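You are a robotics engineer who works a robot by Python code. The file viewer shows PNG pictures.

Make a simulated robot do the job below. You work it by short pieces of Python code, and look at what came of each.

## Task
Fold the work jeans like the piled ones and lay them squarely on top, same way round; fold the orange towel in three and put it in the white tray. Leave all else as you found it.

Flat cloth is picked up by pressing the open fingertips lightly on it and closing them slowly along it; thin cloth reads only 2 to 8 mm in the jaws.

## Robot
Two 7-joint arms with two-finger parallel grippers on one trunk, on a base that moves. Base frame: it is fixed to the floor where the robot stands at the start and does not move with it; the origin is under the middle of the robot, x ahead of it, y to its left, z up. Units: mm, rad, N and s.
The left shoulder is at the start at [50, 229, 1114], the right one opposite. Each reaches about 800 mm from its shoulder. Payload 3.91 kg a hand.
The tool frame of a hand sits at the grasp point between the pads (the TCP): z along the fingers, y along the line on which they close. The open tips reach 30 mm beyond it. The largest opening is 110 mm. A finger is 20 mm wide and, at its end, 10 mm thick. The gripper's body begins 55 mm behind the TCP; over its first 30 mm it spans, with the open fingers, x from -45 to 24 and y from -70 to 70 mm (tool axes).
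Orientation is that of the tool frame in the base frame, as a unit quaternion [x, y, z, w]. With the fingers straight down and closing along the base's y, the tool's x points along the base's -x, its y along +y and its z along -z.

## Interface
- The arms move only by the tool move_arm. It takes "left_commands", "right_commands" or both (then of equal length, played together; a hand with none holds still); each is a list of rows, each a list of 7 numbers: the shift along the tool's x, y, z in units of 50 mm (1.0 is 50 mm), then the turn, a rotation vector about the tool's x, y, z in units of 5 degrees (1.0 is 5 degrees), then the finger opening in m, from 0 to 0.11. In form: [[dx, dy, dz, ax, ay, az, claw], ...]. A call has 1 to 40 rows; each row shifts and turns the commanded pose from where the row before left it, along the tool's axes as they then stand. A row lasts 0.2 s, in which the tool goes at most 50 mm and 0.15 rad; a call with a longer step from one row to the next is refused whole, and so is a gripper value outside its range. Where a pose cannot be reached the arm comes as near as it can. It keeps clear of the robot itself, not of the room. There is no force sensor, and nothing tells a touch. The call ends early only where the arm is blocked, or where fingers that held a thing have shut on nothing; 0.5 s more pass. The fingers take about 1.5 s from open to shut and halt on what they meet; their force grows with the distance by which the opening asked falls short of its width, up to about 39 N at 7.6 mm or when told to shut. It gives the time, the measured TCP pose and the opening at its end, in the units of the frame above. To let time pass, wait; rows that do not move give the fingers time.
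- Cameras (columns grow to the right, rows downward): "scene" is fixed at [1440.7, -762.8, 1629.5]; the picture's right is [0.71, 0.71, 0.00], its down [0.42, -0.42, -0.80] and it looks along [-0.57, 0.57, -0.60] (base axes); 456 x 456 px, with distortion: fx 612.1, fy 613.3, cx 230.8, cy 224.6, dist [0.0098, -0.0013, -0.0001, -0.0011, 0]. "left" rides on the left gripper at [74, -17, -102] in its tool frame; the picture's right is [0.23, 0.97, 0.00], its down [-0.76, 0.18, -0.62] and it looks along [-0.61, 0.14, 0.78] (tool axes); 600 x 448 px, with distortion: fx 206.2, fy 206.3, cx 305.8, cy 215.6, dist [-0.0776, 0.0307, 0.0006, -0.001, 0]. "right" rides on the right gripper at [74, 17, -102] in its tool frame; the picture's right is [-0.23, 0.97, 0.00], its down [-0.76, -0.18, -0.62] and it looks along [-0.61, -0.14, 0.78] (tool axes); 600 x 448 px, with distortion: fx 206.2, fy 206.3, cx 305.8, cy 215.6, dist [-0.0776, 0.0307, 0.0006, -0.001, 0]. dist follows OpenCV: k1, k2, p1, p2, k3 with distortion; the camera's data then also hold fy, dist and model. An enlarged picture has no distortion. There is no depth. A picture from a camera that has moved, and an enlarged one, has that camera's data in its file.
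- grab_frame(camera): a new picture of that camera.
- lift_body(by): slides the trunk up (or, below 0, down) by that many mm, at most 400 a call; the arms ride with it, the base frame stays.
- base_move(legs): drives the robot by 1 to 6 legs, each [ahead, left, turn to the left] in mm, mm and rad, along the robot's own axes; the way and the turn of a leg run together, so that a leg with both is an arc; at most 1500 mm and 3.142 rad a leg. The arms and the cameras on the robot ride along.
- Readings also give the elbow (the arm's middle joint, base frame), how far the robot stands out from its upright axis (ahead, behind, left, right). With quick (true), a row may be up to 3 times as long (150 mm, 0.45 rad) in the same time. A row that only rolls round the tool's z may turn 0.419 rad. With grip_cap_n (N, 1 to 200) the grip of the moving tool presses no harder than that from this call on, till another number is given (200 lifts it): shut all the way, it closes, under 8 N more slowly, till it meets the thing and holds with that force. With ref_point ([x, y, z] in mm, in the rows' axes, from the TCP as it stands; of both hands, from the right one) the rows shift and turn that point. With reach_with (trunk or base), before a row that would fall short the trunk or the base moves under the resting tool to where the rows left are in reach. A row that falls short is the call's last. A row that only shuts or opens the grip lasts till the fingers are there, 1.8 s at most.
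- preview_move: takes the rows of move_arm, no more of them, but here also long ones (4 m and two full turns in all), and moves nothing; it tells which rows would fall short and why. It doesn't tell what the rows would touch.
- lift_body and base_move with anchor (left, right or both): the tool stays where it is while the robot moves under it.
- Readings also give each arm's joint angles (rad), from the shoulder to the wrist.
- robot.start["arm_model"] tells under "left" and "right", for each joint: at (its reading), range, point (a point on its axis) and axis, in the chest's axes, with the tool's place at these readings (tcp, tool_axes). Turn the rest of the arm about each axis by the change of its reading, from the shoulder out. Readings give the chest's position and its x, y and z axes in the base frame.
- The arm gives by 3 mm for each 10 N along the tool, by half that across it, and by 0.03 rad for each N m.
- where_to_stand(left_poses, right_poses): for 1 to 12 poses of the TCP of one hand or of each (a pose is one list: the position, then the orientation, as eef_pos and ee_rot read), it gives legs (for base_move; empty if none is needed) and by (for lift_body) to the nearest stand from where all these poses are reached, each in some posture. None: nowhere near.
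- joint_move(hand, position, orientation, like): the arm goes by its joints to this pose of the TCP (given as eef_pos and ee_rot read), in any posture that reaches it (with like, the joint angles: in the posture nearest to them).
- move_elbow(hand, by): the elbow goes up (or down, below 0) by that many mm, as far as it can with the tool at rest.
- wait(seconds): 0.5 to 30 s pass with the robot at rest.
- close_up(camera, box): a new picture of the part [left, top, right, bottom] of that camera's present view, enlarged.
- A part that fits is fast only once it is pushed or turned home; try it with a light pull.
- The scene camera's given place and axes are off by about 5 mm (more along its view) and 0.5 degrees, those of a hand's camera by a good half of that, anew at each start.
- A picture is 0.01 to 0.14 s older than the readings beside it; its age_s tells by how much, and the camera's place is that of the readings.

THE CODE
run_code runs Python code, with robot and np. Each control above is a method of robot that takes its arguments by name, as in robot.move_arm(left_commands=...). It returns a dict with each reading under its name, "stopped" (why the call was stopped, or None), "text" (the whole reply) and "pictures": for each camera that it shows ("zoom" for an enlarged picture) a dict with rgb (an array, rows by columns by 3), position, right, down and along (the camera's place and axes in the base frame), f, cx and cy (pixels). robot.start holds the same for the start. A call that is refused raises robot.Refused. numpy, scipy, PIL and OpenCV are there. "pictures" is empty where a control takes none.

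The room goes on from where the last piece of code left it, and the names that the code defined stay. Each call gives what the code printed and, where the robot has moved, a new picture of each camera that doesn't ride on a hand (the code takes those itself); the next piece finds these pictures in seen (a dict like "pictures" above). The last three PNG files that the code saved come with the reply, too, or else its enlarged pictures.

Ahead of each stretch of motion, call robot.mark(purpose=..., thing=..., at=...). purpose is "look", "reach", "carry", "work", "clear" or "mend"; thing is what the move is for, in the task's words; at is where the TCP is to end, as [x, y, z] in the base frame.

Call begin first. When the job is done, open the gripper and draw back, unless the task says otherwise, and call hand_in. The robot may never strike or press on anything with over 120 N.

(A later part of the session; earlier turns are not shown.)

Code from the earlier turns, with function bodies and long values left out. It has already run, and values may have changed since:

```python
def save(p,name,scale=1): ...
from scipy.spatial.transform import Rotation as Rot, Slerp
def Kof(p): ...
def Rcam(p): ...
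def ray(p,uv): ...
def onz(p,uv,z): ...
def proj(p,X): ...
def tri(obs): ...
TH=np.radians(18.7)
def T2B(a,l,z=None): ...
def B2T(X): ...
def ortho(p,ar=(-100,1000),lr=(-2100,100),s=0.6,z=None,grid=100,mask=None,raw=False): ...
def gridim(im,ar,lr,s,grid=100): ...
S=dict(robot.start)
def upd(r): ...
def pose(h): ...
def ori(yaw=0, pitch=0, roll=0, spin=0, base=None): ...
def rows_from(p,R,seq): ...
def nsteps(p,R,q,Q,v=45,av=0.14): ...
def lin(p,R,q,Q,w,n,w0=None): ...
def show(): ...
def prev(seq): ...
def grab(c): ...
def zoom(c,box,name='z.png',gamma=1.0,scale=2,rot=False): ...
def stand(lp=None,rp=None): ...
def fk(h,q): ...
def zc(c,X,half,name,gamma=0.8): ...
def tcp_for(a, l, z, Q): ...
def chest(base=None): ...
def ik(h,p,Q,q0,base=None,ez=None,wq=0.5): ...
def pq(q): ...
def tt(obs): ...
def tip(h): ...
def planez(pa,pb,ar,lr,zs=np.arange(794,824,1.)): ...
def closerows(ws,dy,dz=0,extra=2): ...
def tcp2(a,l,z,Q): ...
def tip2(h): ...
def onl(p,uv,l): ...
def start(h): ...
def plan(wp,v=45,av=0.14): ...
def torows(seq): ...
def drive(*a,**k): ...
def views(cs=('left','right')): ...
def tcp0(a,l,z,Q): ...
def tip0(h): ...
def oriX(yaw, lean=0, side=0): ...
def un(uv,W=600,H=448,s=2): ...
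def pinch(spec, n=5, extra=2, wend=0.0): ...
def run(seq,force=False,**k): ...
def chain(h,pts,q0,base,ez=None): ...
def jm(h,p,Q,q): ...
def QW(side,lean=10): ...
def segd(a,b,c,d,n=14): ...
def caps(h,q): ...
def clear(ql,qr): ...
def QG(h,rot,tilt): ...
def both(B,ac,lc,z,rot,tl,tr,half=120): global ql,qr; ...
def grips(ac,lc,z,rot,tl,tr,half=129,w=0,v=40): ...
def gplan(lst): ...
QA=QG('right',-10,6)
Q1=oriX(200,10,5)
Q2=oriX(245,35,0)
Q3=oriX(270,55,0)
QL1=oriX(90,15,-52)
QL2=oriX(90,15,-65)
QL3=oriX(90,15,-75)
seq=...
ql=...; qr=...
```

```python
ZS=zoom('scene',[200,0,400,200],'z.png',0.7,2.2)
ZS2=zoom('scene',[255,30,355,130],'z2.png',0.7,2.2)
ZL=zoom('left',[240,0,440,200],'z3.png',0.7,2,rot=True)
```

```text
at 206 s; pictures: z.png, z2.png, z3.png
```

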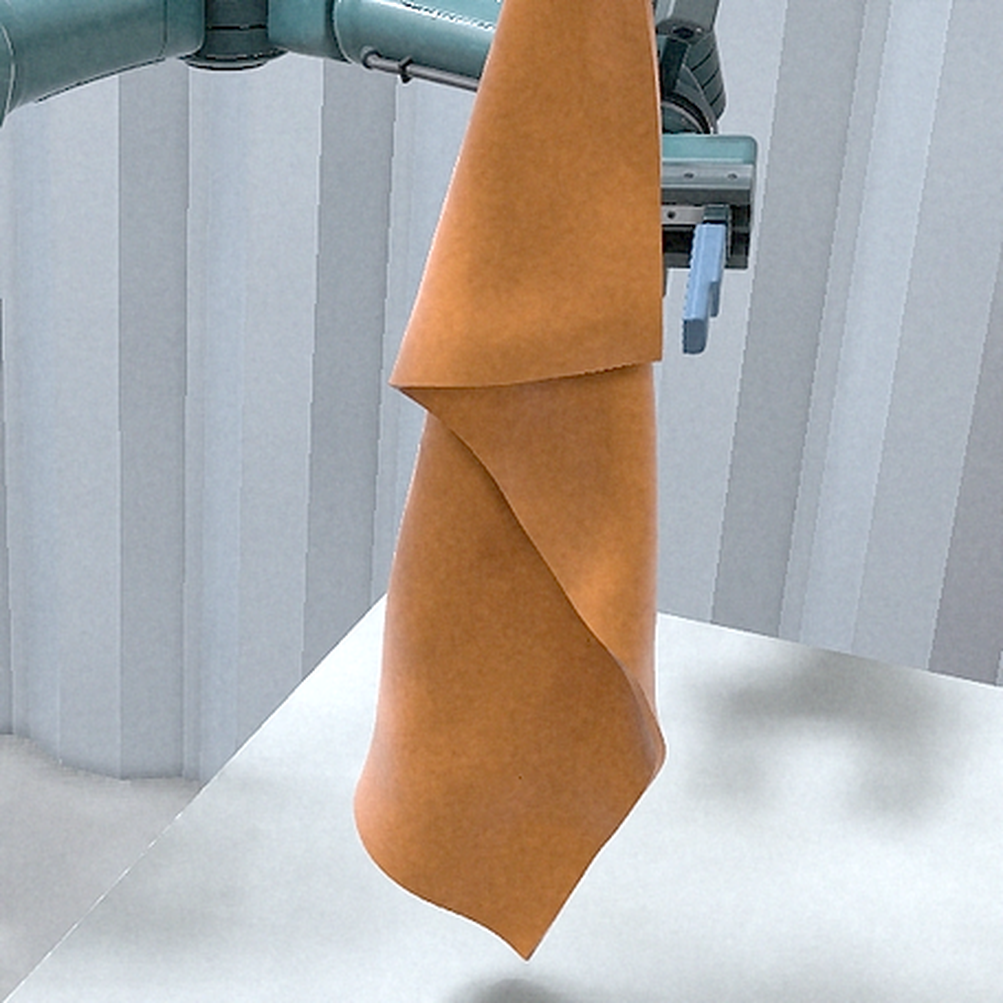

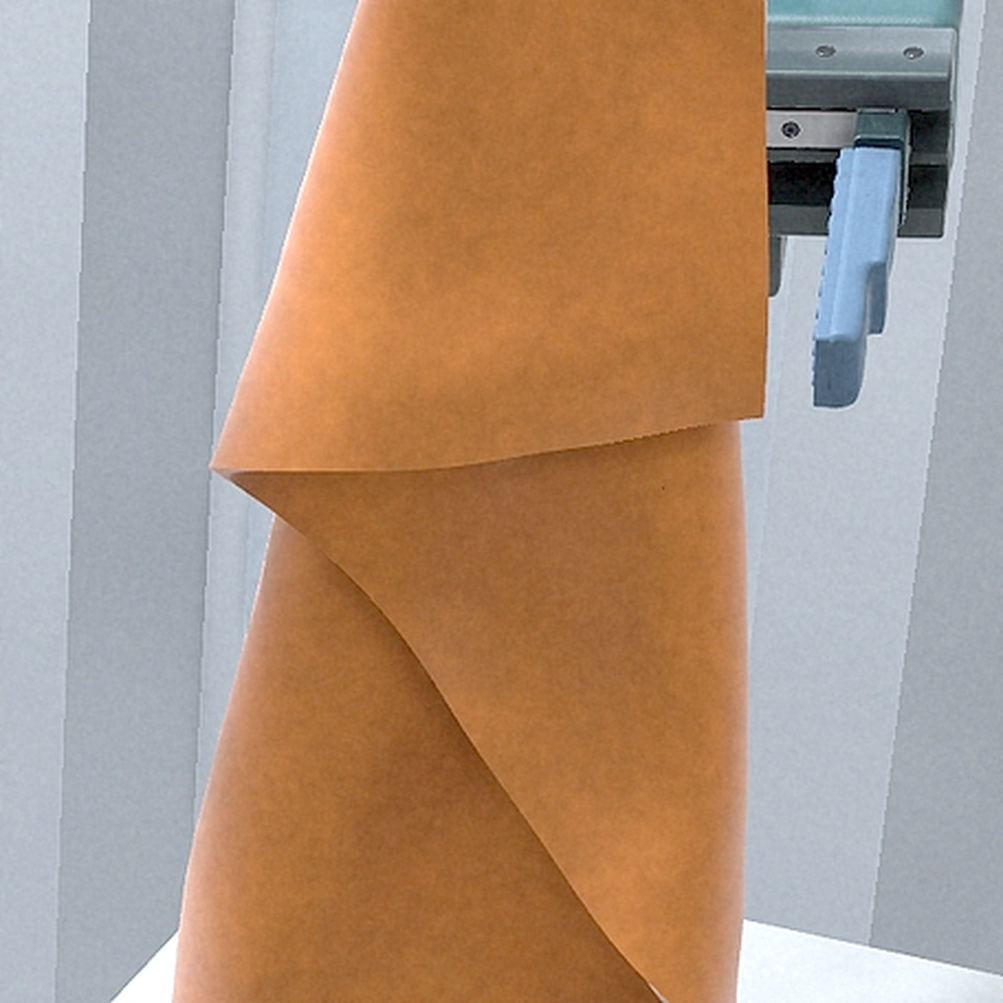

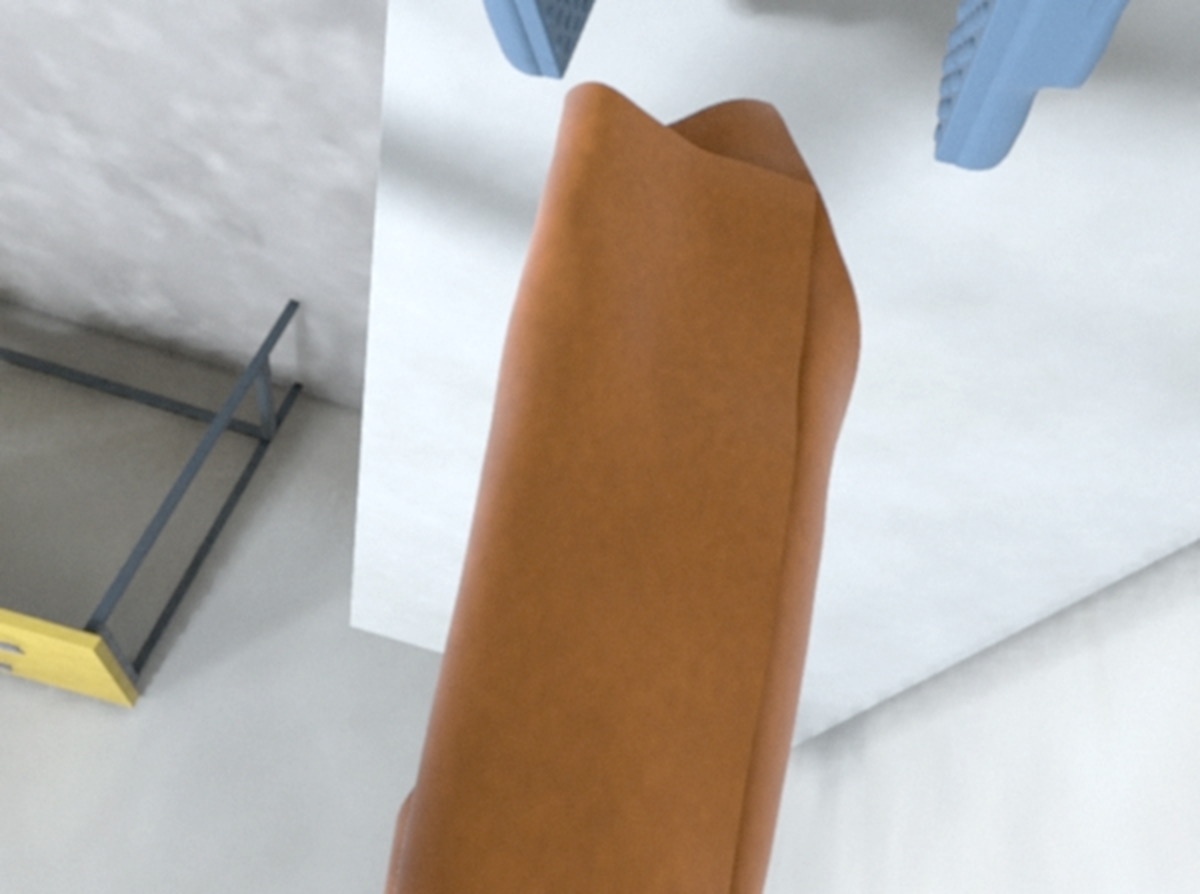

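```python
print('B',[B2T(onl(ZS,(662/2.2,360/2.2),l)) for l in(-500,-520,-540)])
print('bottom',[B2T(onl(ZS,(528/2.2,960/2.2),l)) for l in(-470,-490,-510)])
Qa=Rot.from_euler('z',np.radians(45))*Q3;Qb=Rot.from_euler('z',np.radians(90))*Q3
QL4=oriX(90,0,-82);QL5=oriX(90,0,-88)
seq=plan({'right':[(tcp0(215,-495,1350,Qa),Qa,0),(tcp0(200,-500,1350,Qb),Qb,0)],
'left':[(tcp0(205,-255,1065,QL4),QL4,.05),(tcp0(220,-290,1070,QL5),QL5,.04)]},av=.12)
print(len(seq['left']),prev(seq)['text'])
ql=np.array(S['left_joint angles']);qr=np.array(S['right_joint angles'])
for i in list(range(0,len(seq['left']),3))+[-1]:
    ql,e1,el=ik('left',*seq['left'][i][:2],ql);qr,e2,er=ik('right',*seq['right'][i][:2],qr);print(i,pq(ql),round(e1),pq(qr),round(e2),clear(ql,qr))
```

```text
B [array([-419.3, -942.3, 1172.8]), array([-420.2, -963.1, 1181.4]), array([-421., -984., 1190.])]
bottom [array([-449.1, -900.6,  873.6]), array([-449.3, -921.6,  887.5]), array([-449.6, -942.6,  901.3])]
every row is in reach
14 every row is in reach
0 [1.35, 1.31, -1.31, 1.71, -0.36, 1.02, -1.41] 0 [2.43, 0.31, -1.46, 1.43, -1.65, 1.57, -0.51] 0 (342, 197)
3 [1.34, 1.21, -1.31, 1.58, -0.31, 1.15, -1.46] 0 [2.32, 0.45, -1.35, 1.49, -1.55, 1.42, -0.81] 0 (342, 220)
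6 [1.34, 1.11, -1.3, 1.44, -0.27, 1.3, -1.48] 0 [2.2, 0.53, -1.21, 1.46, -1.38, 1.35, -1.18] 0 (342, 243)
9 [1.32, 1.07, -1.29, 1.44, -0.24, 1.26, -1.5] 0 [2.08, 0.52, -1.08, 1.33, -1.19, 1.4, -1.58] 0 (342, 258)
12 [1.3, 1.04, -1.28, 1.43, -0.21, 1.23, -1.52] 0 [2.01, 0.43, -0.97, 1.1, -1.02, 1.57, -1.95] 0 (342, 253)
-1 [1.29, 1.03, -1.28, 1.43, -0.2, 1.22, -1.53] 0 [2.0, 0.39, -0.95, 1.0, -0.97, 1.65, -2.06] 0 (342, 248)
at 206 s; pictures: scene
```

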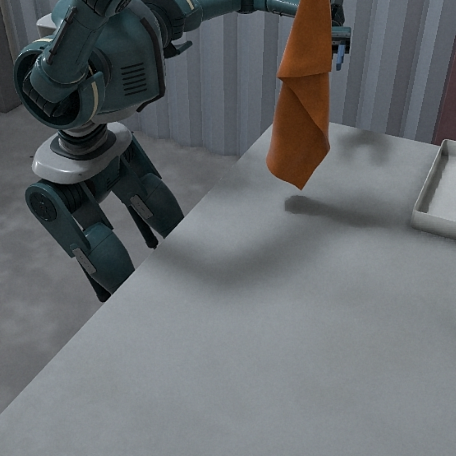

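```python
print('B',[onl(ZS,(662/2.2,360/2.2),l) for l in(-500,-520,-540)])
print('bottom',[onl(ZS,(528/2.2,960/2.2),l) for l in(-470,-490,-510)])
robot.mark(purpose='reach',thing='orange towel, second corner',at=T2B(235,-450,1075).tolist())
run(seq);upd(robot.wait(seconds=1.5))
ZS=zoom('scene',[200,0,400,200],'z.png',0.7,2.2);views()
```

```text
B [array([ 280.9, -500. , 1172.8]), array([ 286.8, -520. , 1181.4]), array([ 292.7, -540. , 1190. ])]
bottom [array([ 239.3, -470. ,  873.6]), array([ 245.8, -490. ,  887.5]), array([ 252.4, -510. ,  901.3])]
right err [ 0.3  0.2 -0.5] [-0.2 -0.   0.2] w 5.2 q [2.01, 0.4, -0.98, 1.0, -0.95, 1.63, -2.07]
left err [ 0.   0.3 -0.4] [ 0.   0.2 -0.1] w 40.3 q [1.28, 1.02, -1.26, 1.43, -0.21, 1.22, -1.52]
at 214 s; pictures: scene, z.png, left.png, right.png
```

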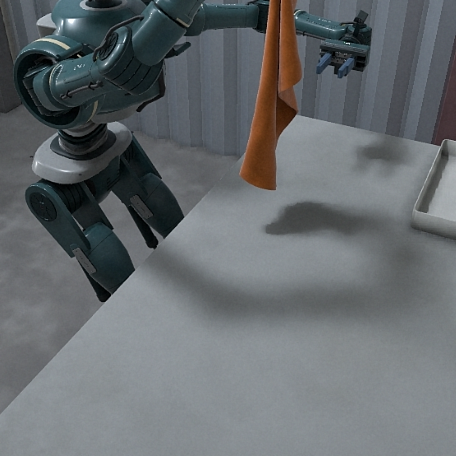

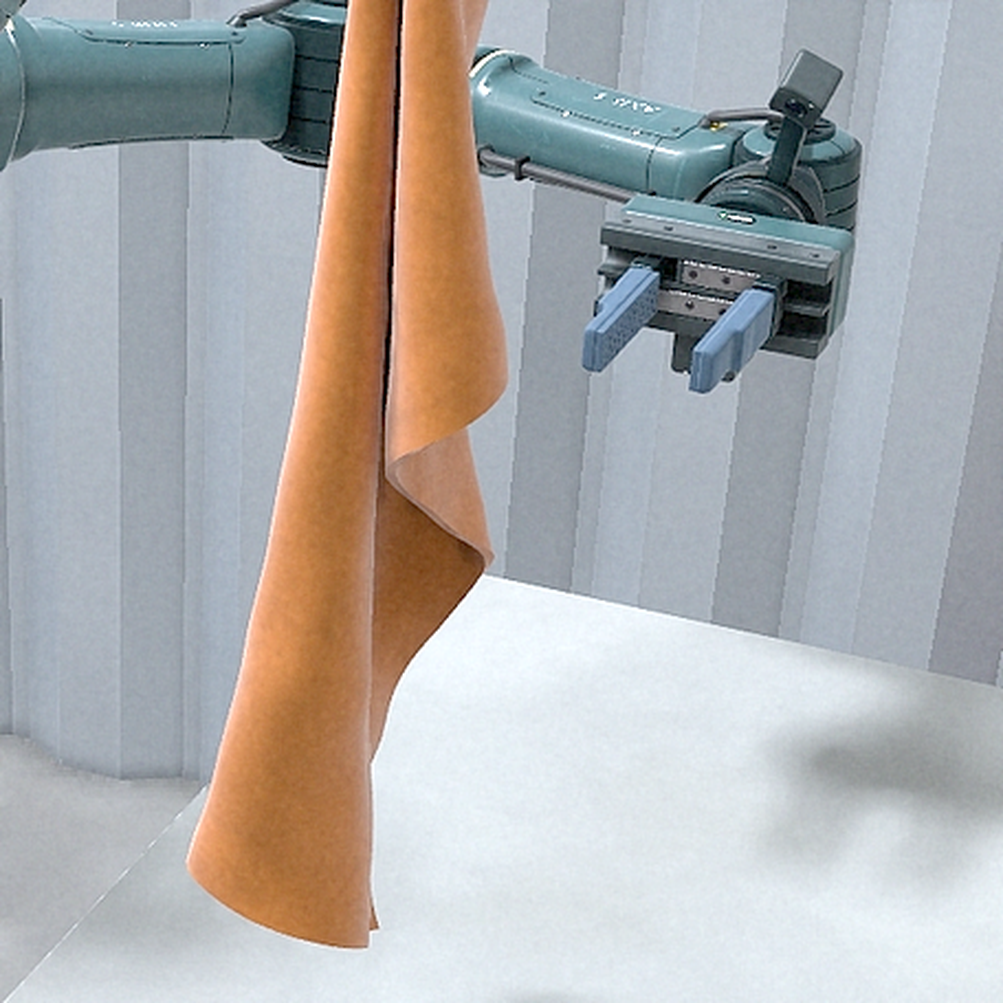

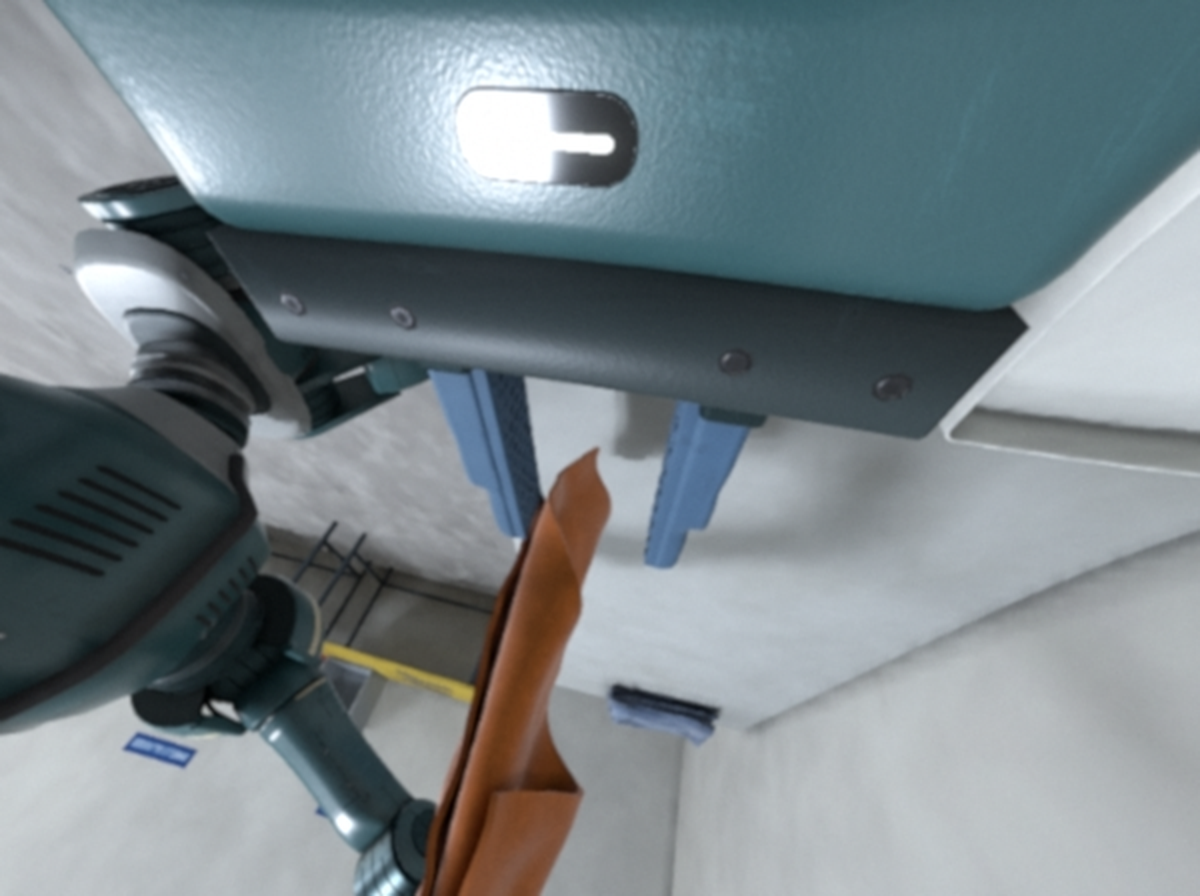

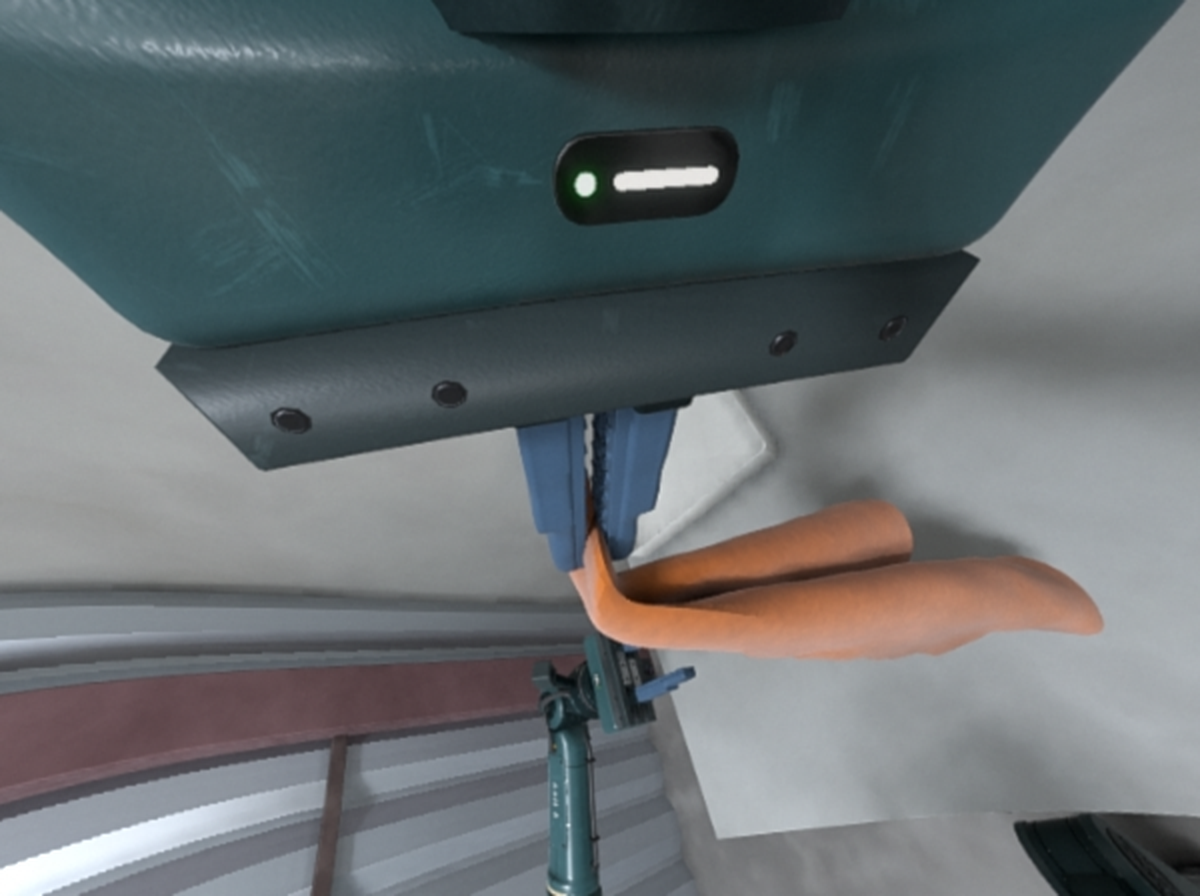

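```python
ZL=zoom('left',[290,0,410,110],'z.png',0.7,2,rot=True)
ZS=zoom('scene',[245,20,345,120],'z2.png',0.7,2.2)
ZR=zoom('right',[30,90,330,230],'z3.png',0.7,2,rot=True)
print(B2T(ZL['position']),ZL['rgb'].shape)
```

```text
[ 238.6 -160.2 1148.2] (447, 600, 3)
at 215 s; pictures: z.png, z2.png, z3.png
```

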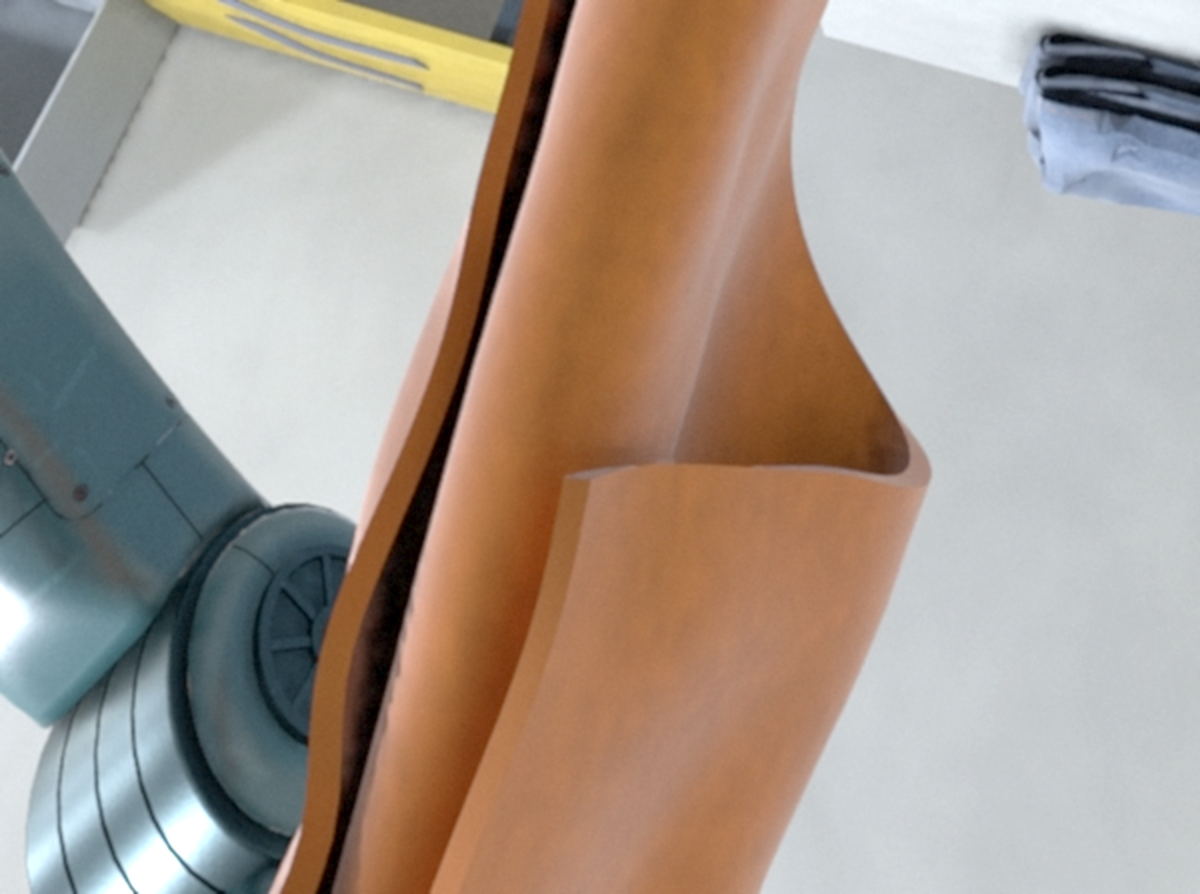

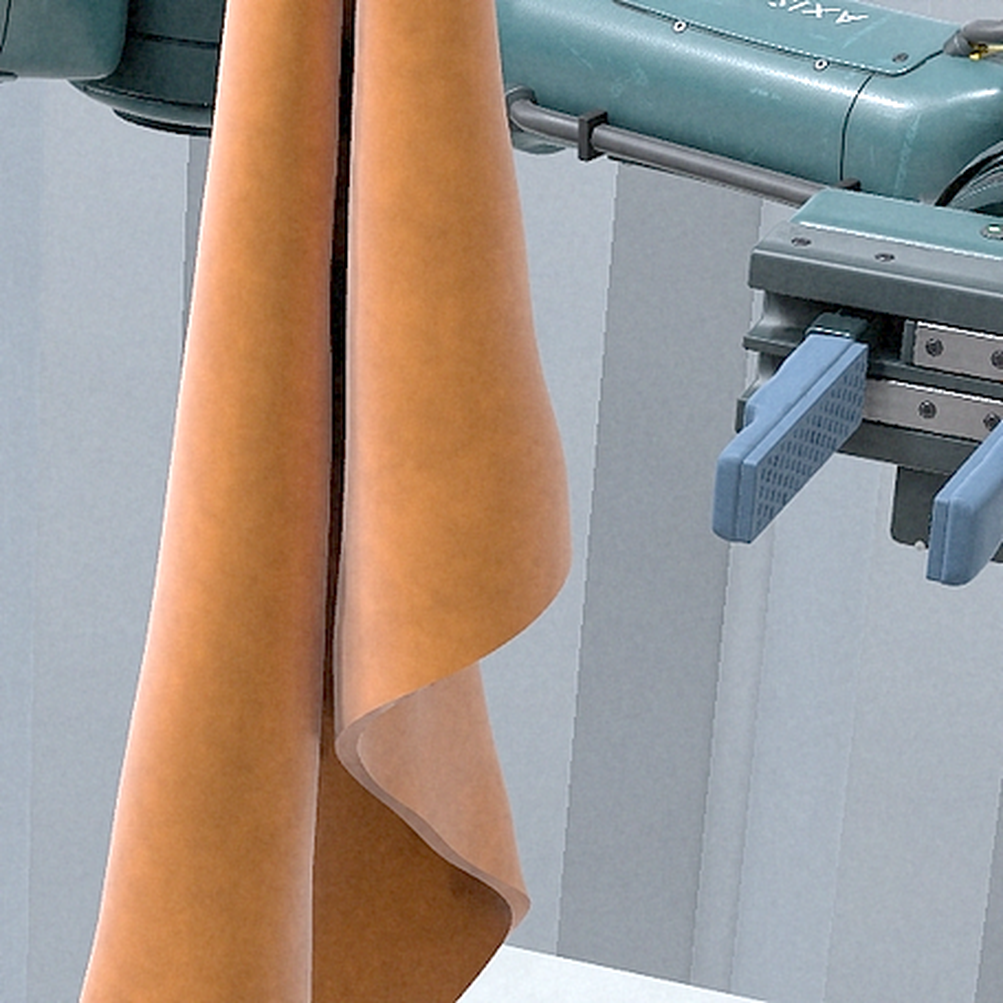

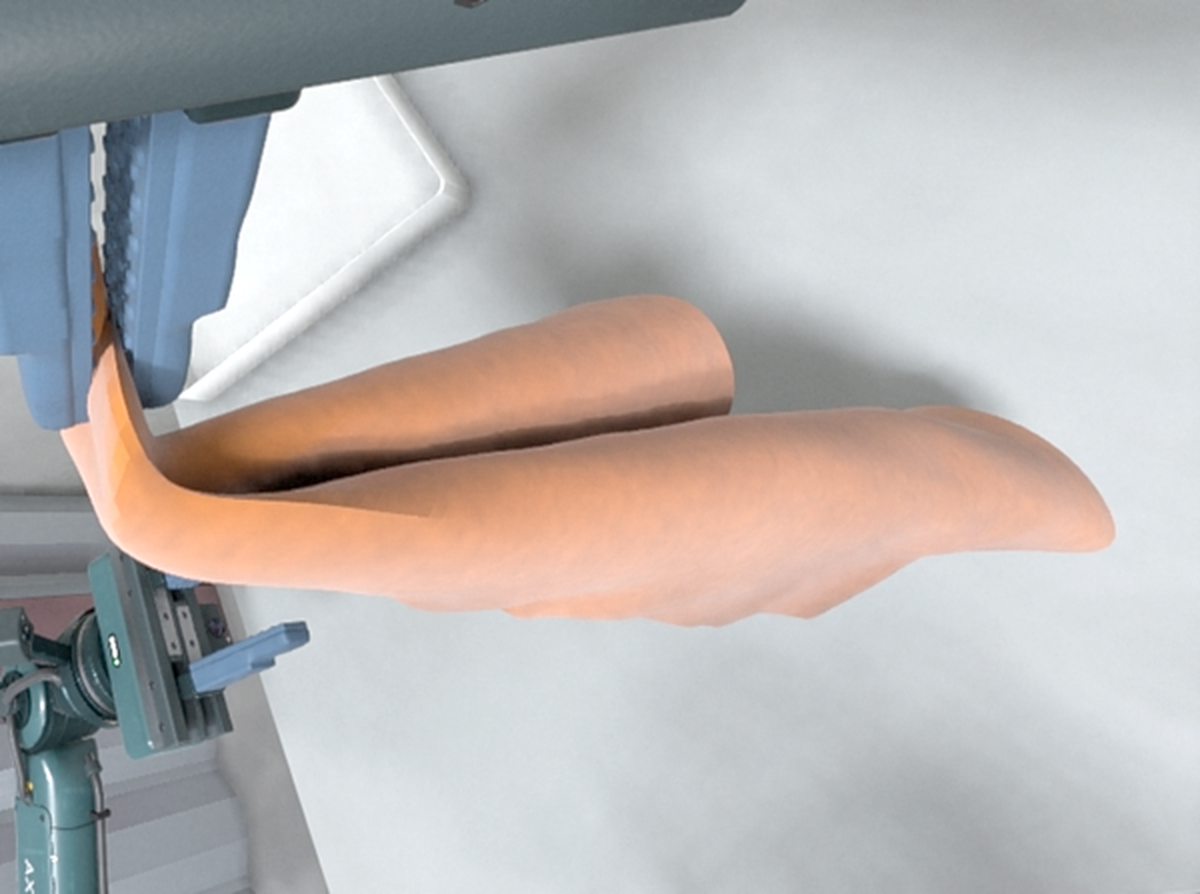

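```python
for nm,uv in dict(B=(578,478),mid=(750,468),wide=(930,475),edgeup=(450,890),lobeL=(445,475),lobeR=(672,460),D=(395,475),turn=(795,100)).items():
    print(nm,[np.round(onl(ZL,un(uv,600,447),l)).tolist() for l in(-400,-420,-440,-460,-480,-520)])
for nm,uv in dict(wide=(570,570),kink=(545,400),lobe2=(340,740),b1=(480,660),midlobe=(530,905)).items():
    print(nm,[np.round(onl(ZS,np.array(uv)/2.2,l)).tolist() for l in(-420,-440,-460,-480,-520,-560)])
```

```text
B [[197.0, -400.0, 1155.0], [193.0, -420.0, 1156.0], [190.0, -440.0, 1156.0], [186.0, -460.0, 1157.0], [183.0, -480.0, 1157.0], [176.0, -520.0, 1159.0]]
mid [[216.0, -400.0, 1150.0], [214.0, -420.0, 1150.0], [213.0, -440.0, 1150.0], [211.0, -460.0, 1150.0], [209.0, -480.0, 1150.0], [205.0, -520.0, 1150.0]]
wide [[237.0, -400.0, 1145.0], [237.0, -420.0, 1145.0], [237.0, -440.0, 1145.0], [237.0, -460.0, 1145.0], [237.0, -480.0, 1144.0], [237.0, -520.0, 1144.0]]
edgeup [[196.0, -400.0, 1189.0], [193.0, -420.0, 1193.0], [189.0, -440.0, 1196.0], [186.0, -460.0, 1200.0], [182.0, -480.0, 1203.0], [175.0, -520.0, 1210.0]]
lobeL [[181.0, -400.0, 1158.0], [176.0, -420.0, 1159.0], [171.0, -440.0, 1160.0], [167.0, -460.0, 1161.0], [162.0, -480.0, 1162.0], [152.0, -520.0, 1164.0]]
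lobeR [[207.0, -400.0, 1151.0], [204.0, -420.0, 1151.0], [202.0, -440.0, 1151.0], [199.0, -460.0, 1152.0], [196.0, -480.0, 1152.0], [191.0, -520.0, 1152.0]]
D [[175.0, -400.0, 1160.0], [170.0, -420.0, 1161.0], [165.0, -440.0, 1162.0], [159.0, -460.0, 1163.0], [154.0, -480.0, 1164.0], [144.0, -520.0, 1166.0]]
turn [[210.0, -400.0, 1111.0], [208.0, -420.0, 1108.0], [206.0, -440.0, 1105.0], [203.0, -460.0, 1102.0], [201.0, -480.0, 1099.0], [196.0, -520.0, 1093.0]]
wide [[194.0, -420.0, 1116.0], [201.0, -440.0, 1125.0], [208.0, -460.0, 1134.0], [215.0, -480.0, 1143.0], [229.0, -520.0, 1161.0], [243.0, -560.0, 1179.0]]
kink [[186.0, -420.0, 1151.0], [193.0, -440.0, 1159.0], [200.0, -460.0, 1168.0], [207.0, -480.0, 1176.0], [222.0, -520.0, 1193.0], [236.0, -560.0, 1209.0]]
lobe2 [[145.0, -420.0, 1068.0], [153.0, -440.0, 1078.0], [161.0, -460.0, 1087.0], [169.0, -480.0, 1097.0], [184.0, -520.0, 1117.0], [200.0, -560.0, 1137.0]]
b1 [[176.0, -420.0, 1092.0], [183.0, -440.0, 1102.0], [190.0, -460.0, 1111.0], [198.0, -480.0, 1120.0], [212.0, -520.0, 1139.0], [227.0, -560.0, 1158.0]]
midlobe [[191.0, -420.0, 1039.0], [198.0, -440.0, 1049.0], [205.0, -460.0, 1060.0], [212.0, -480.0, 1070.0], [226.0, -520.0, 1091.0], [240.0, -560.0, 1111.0]]
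at 215 s; pictures: none, as the robot has not moved
```

```python
def axQ(f,y):
    f=np.array(f,float);f/=np.linalg.norm(f);y=np.array(y,float);y-=f*(y@f);y/=np.linalg.norm(y)
    return Rot.from_euler('z',TH)*Rot.from_matrix(np.stack([np.cross(y,f),y,f],1))
ZLa=ZL
fB=np.array([-.05,-.64,.77]);QB=axQ(fB,[-.88,-.32,-.34])
tp=np.array([226,-462,1172])-65*fB/np.linalg.norm(fB)
seq=plan({'left':[(tcp0(*tp,QB),QB,.04,30)]})
print(tp,len(seq['left']),prev(seq)['text'])
ql=np.array(S['left_joint angles']);qr=np.array(S['right_joint angles'])
for i in list(range(0,len(seq['left']),3))+[-1]:
    ql,e1,el=ik('left',*seq['left'][i][:2],ql);print(i,pq(ql),round(e1),el,clear(ql,qr))
run(seq);views(('left',))
ZS=zoom('scene',[245,20,345,120],'z2.png',0.7,2.2)
```

```text
every row is in reach
[ 229.2 -420.5 1122.1] 8 every row is in reach
0 [1.2, 1.0, -1.21, 1.46, -0.13, 1.15, -1.64] 0 [ -66.2   10.2 1055.8] (342, 249)
3 [0.97, 0.83, -1.02, 1.5, 0.07, 1.04, -2.0] 0 [-49.4 -23.  999. ] (342, 249)
6 [0.84, 0.54, -0.88, 1.41, 0.16, 1.09, -2.34] 0 [-24.9 -94.1 940.7] (342, 242)
-1 [0.82, 0.42, -0.85, 1.35, 0.17, 1.15, -2.44] 0 [ -16.4 -125.4  927.4] (342, 225)
left err [ 0.3 -0.2 -0.9] [0.2 0.2 0. ] w 40.3 q [0.83, 0.43, -0.88, 1.35, 0.21, 1.15, -2.46]
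at 217 s; pictures: scene, left.png, z2.png
```

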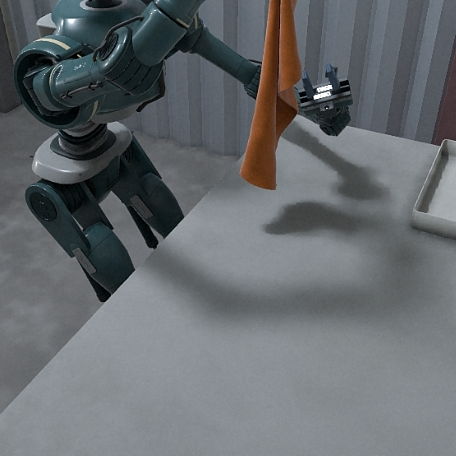

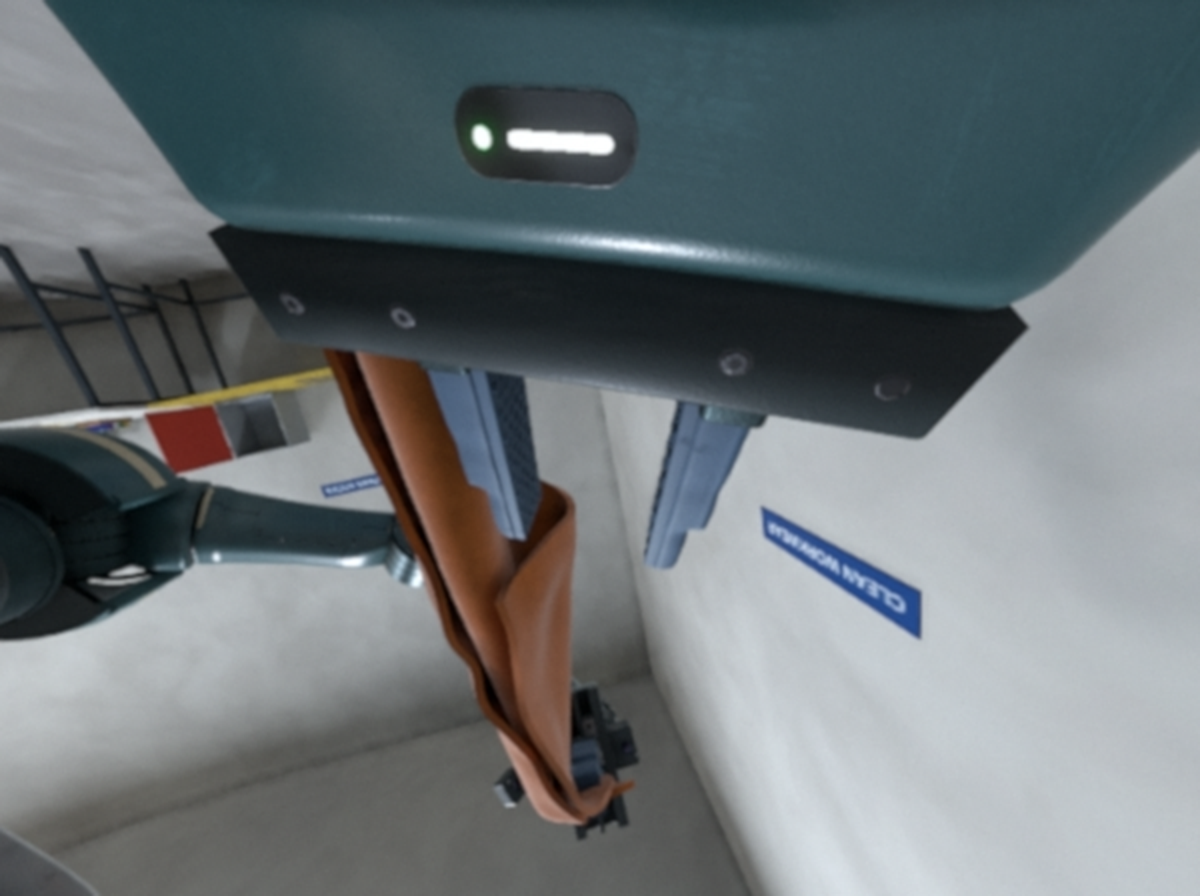

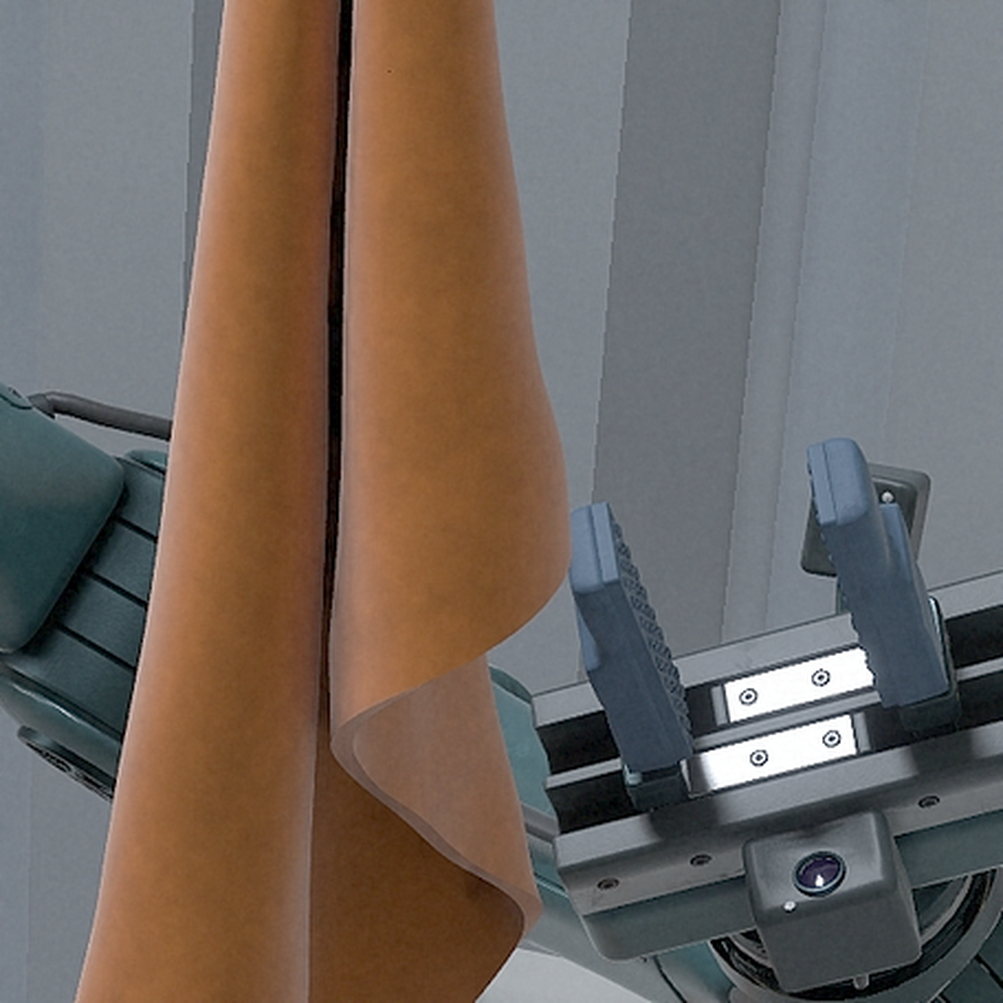

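```python
ZLb=zoom('left',[270,110,390,220],'z.png',0.7,2,rot=True)
print(B2T(ZLb['position']))
```

```text
[ 217.7 -279.2 1065.9]
at 217 s; pictures: z.png
```

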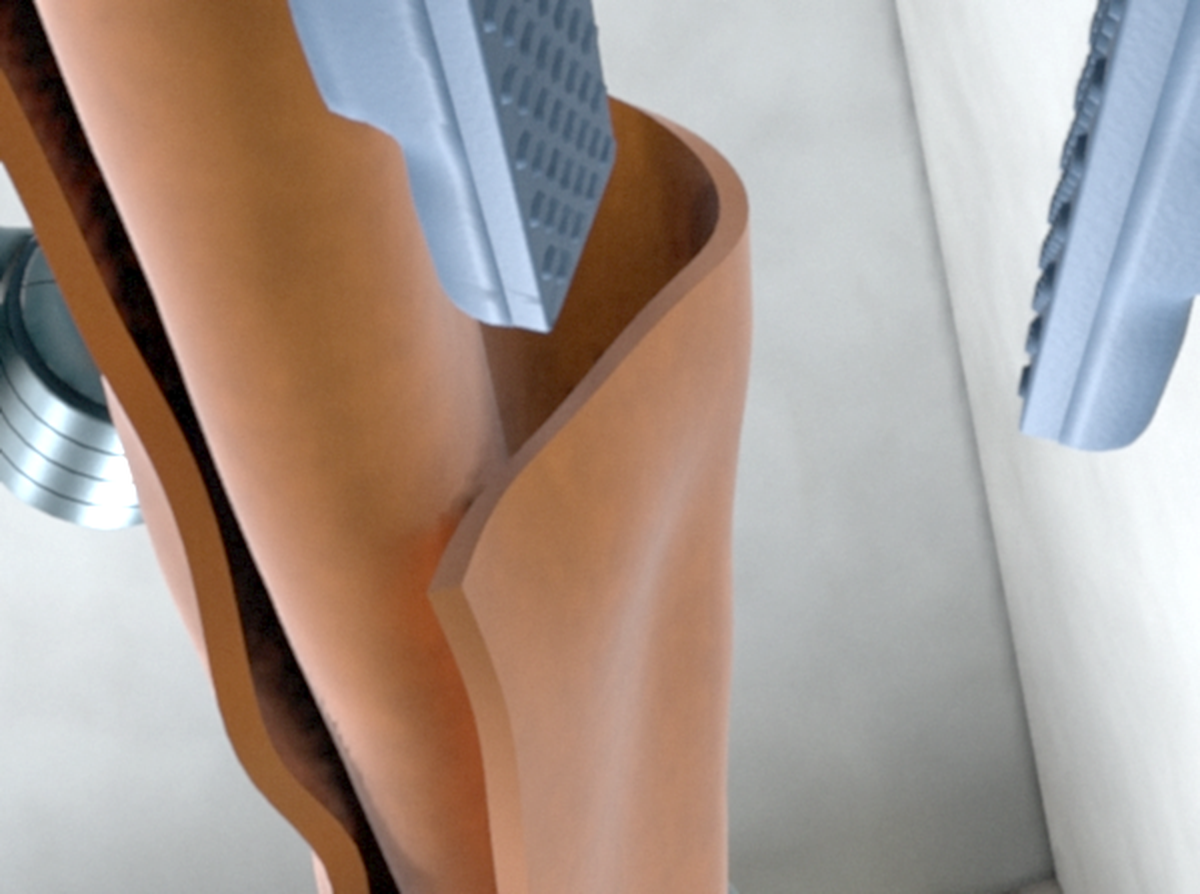

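```python
U=lambda uv:un(uv,600,447)
tt([(ZLa,U((578,478))),(ZLb,U((446,588)))])
ea=np.array([(578,478),(620,468),(672,463),(750,467),(830,467),(880,474),(910,476),(920,468)],float)
eb=np.array([(446,588),(465,535),(495,490),(550,430),(620,345),(690,280),(733,215),(715,165),(660,120)],float)
def curve_tri(pa,ea,pb,eb):
    ta=np.linspace(0,len(ea)-1,200);EA_=np.stack([np.interp(ta,range(len(ea)),ea[:,i]) for i in(0,1)],1)
    out=[]
    for b in eb:
        best=None
        for a_ in EA_:
            X,e=tri([(pa,U(a_)),(pb,U(b))]);c=np.linalg.norm(e[0])+np.linalg.norm(e[1])
            if best is None or c<best[0]:best=(c,X)
        print(b,B2T(best[1]),round(best[0],1));out.append(B2T(best[1]))
    return np.array(out)
E=curve_tri(ZLa,ea,ZLb,eb)
p,Q=pose('left')
for x,y in[(10,20),(-10,20),(10,30),(-10,30),(10,-20)]:
    X=p+Q.apply([x,y,30]);u=proj(ZLb,X)[0];print((x,y),B2T(X),(1200-2*u[0],894-2*u[1]))
```

```text
[ 187.9 -447.9 1156.5] [array([1.1, 0.3]), array([-1.4,  0.5])]
[446. 588.] [ 187.9 -447.9 1156.5] 2.6
[465. 535.] [ 189.6 -456.9 1155.4] 0.0
[495. 490.] [ 193.4 -462.8 1153.8] 0.4
[550. 430.] [ 200.8 -470.6 1151.6] 0.0
[620. 345.] [ 211.2 -486.3 1149.2] 0.6
[690. 280.] [ 222.3 -497.  1146.7] 0.4
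[733. 215.] [ 231.4 -516.  1145.2] 0.0
[715. 165.] [ 231.8 -542.8 1144.8] 0.2
[660. 120.] [ 225.5 -582.7 1145.4] 0.2
(10, 20) [ 207.3 -420.3 1120.1] (np.float64(550.5685042296288), np.float64(336.15465811798674))
(-10, 20) [ 216.5 -434.2 1109.2] (np.float64(616.2793883191468), np.float64(158.5358781143616))
(10, 30) [ 198.4 -423.6 1116.8] (np.float64(446.5962943854677), np.float64(313.6994519276285))
(-10, 30) [ 207.7 -437.6 1105.9] (np.float64(519.6007956798649), np.float64(139.36253433143975))
(10, -20) [ 242.6 -407.  1133.3] (np.float64(987.4884335826189), np.float64(430.51763373428304))
at 217 s; pictures: none, as the robot has not moved
```

```python
QB=axQ([0.08,-.96,.26],[-1,-.08,0])
seq=plan({'left':[(tcp0(190,-428,1158,QB),QB,.026,25)]})
run(seq);views(('left',))
ZLc=zoom('left',[260,110,380,220],'z.png',0.7,2,rot=True)
Bq=T2B(187.9,-447.9,1156.5);u=proj(ZLc,Bq)[0];print('B expected',1200-2*u[0],894-2*u[1])
```

```text
left err [-0.5  0.6 -0.7] [-0.1  0.1 -0.1] w 26.1 q [1.27, 0.91, -1.23, 1.82, 0.1, 0.64, -1.69]
B expected 687.7613106409996 318.65195313173626
at 219 s; pictures: scene, left.png, z.png
```

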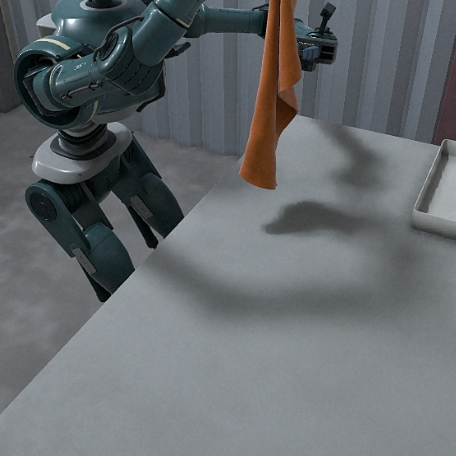

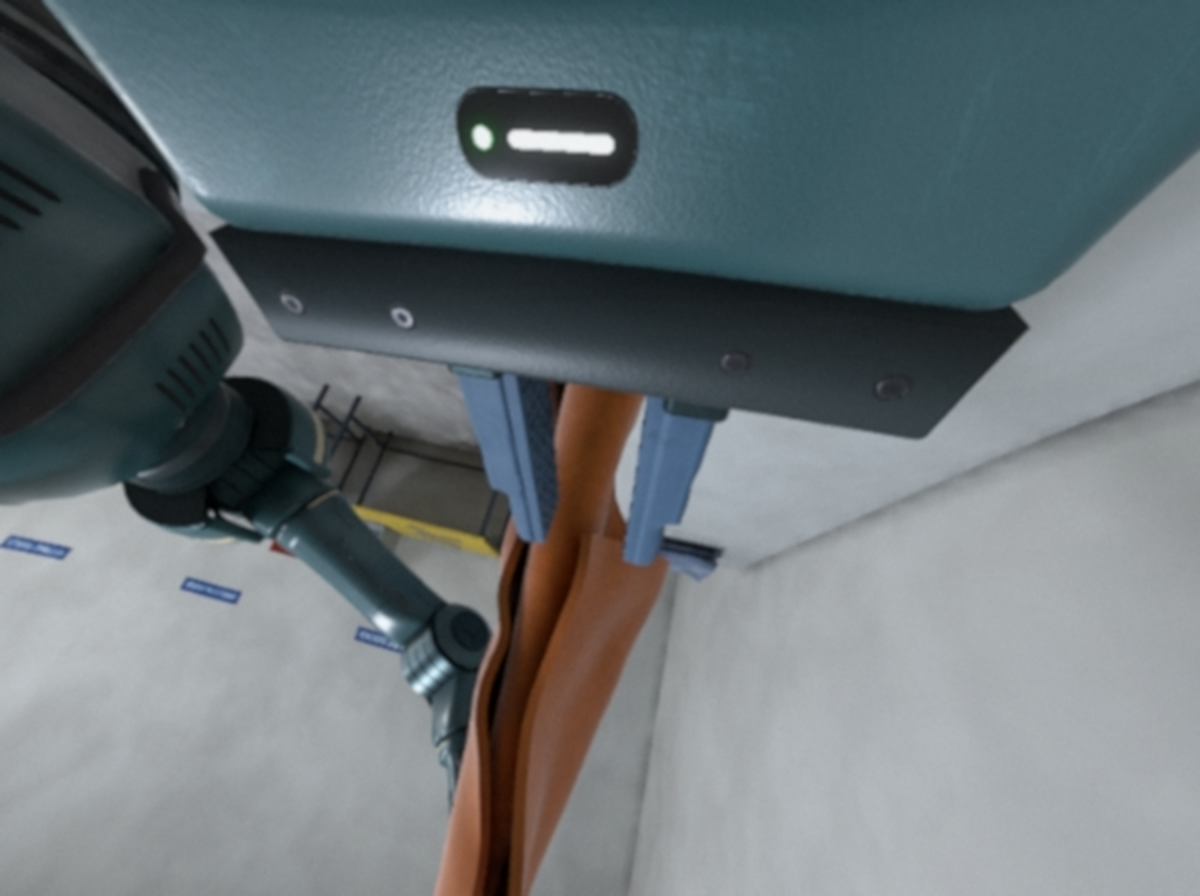

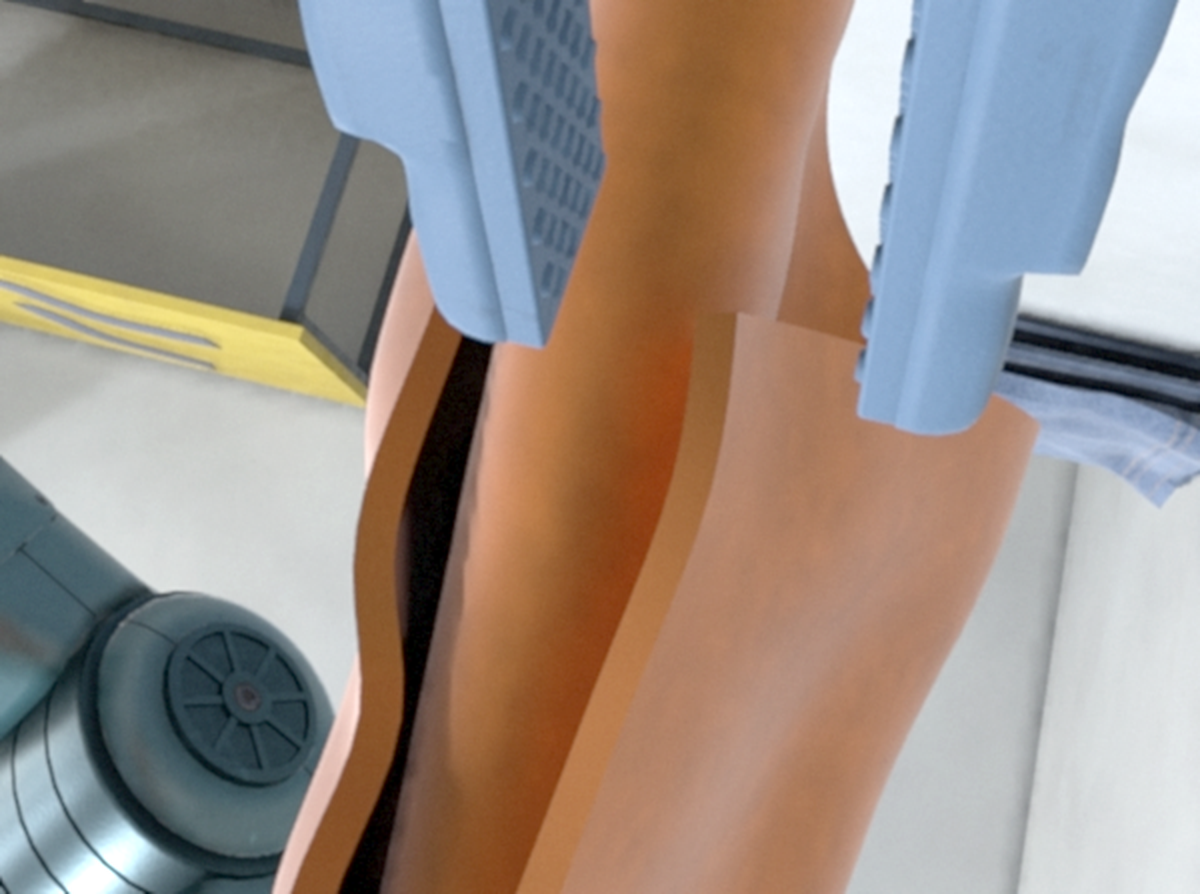

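```python
tt([(ZLb,U((446,588))),(ZLc,U((717,313)))])
run(plan({'left':[(tcp0(194,-465,1167,QB),QB,.026,13)]}))
ZLd=zoom('left',[260,110,380,220],'z.png',0.7,2,rot=True)
ZS=zoom('scene',[245,20,345,120],'z2.png',0.7,2.2)
```

```text
[ 189.5 -445.7 1155.5] [array([-7. ,  0.9]), array([6.6, 3. ])]
left err [ 0.  -0.5 -0.1] [-0.2  0.2  0.1] w 26.1 q [1.32, 0.81, -1.27, 1.8, 0.12, 0.56, -1.71]
at 222 s; pictures: scene, z.png, z2.png
```

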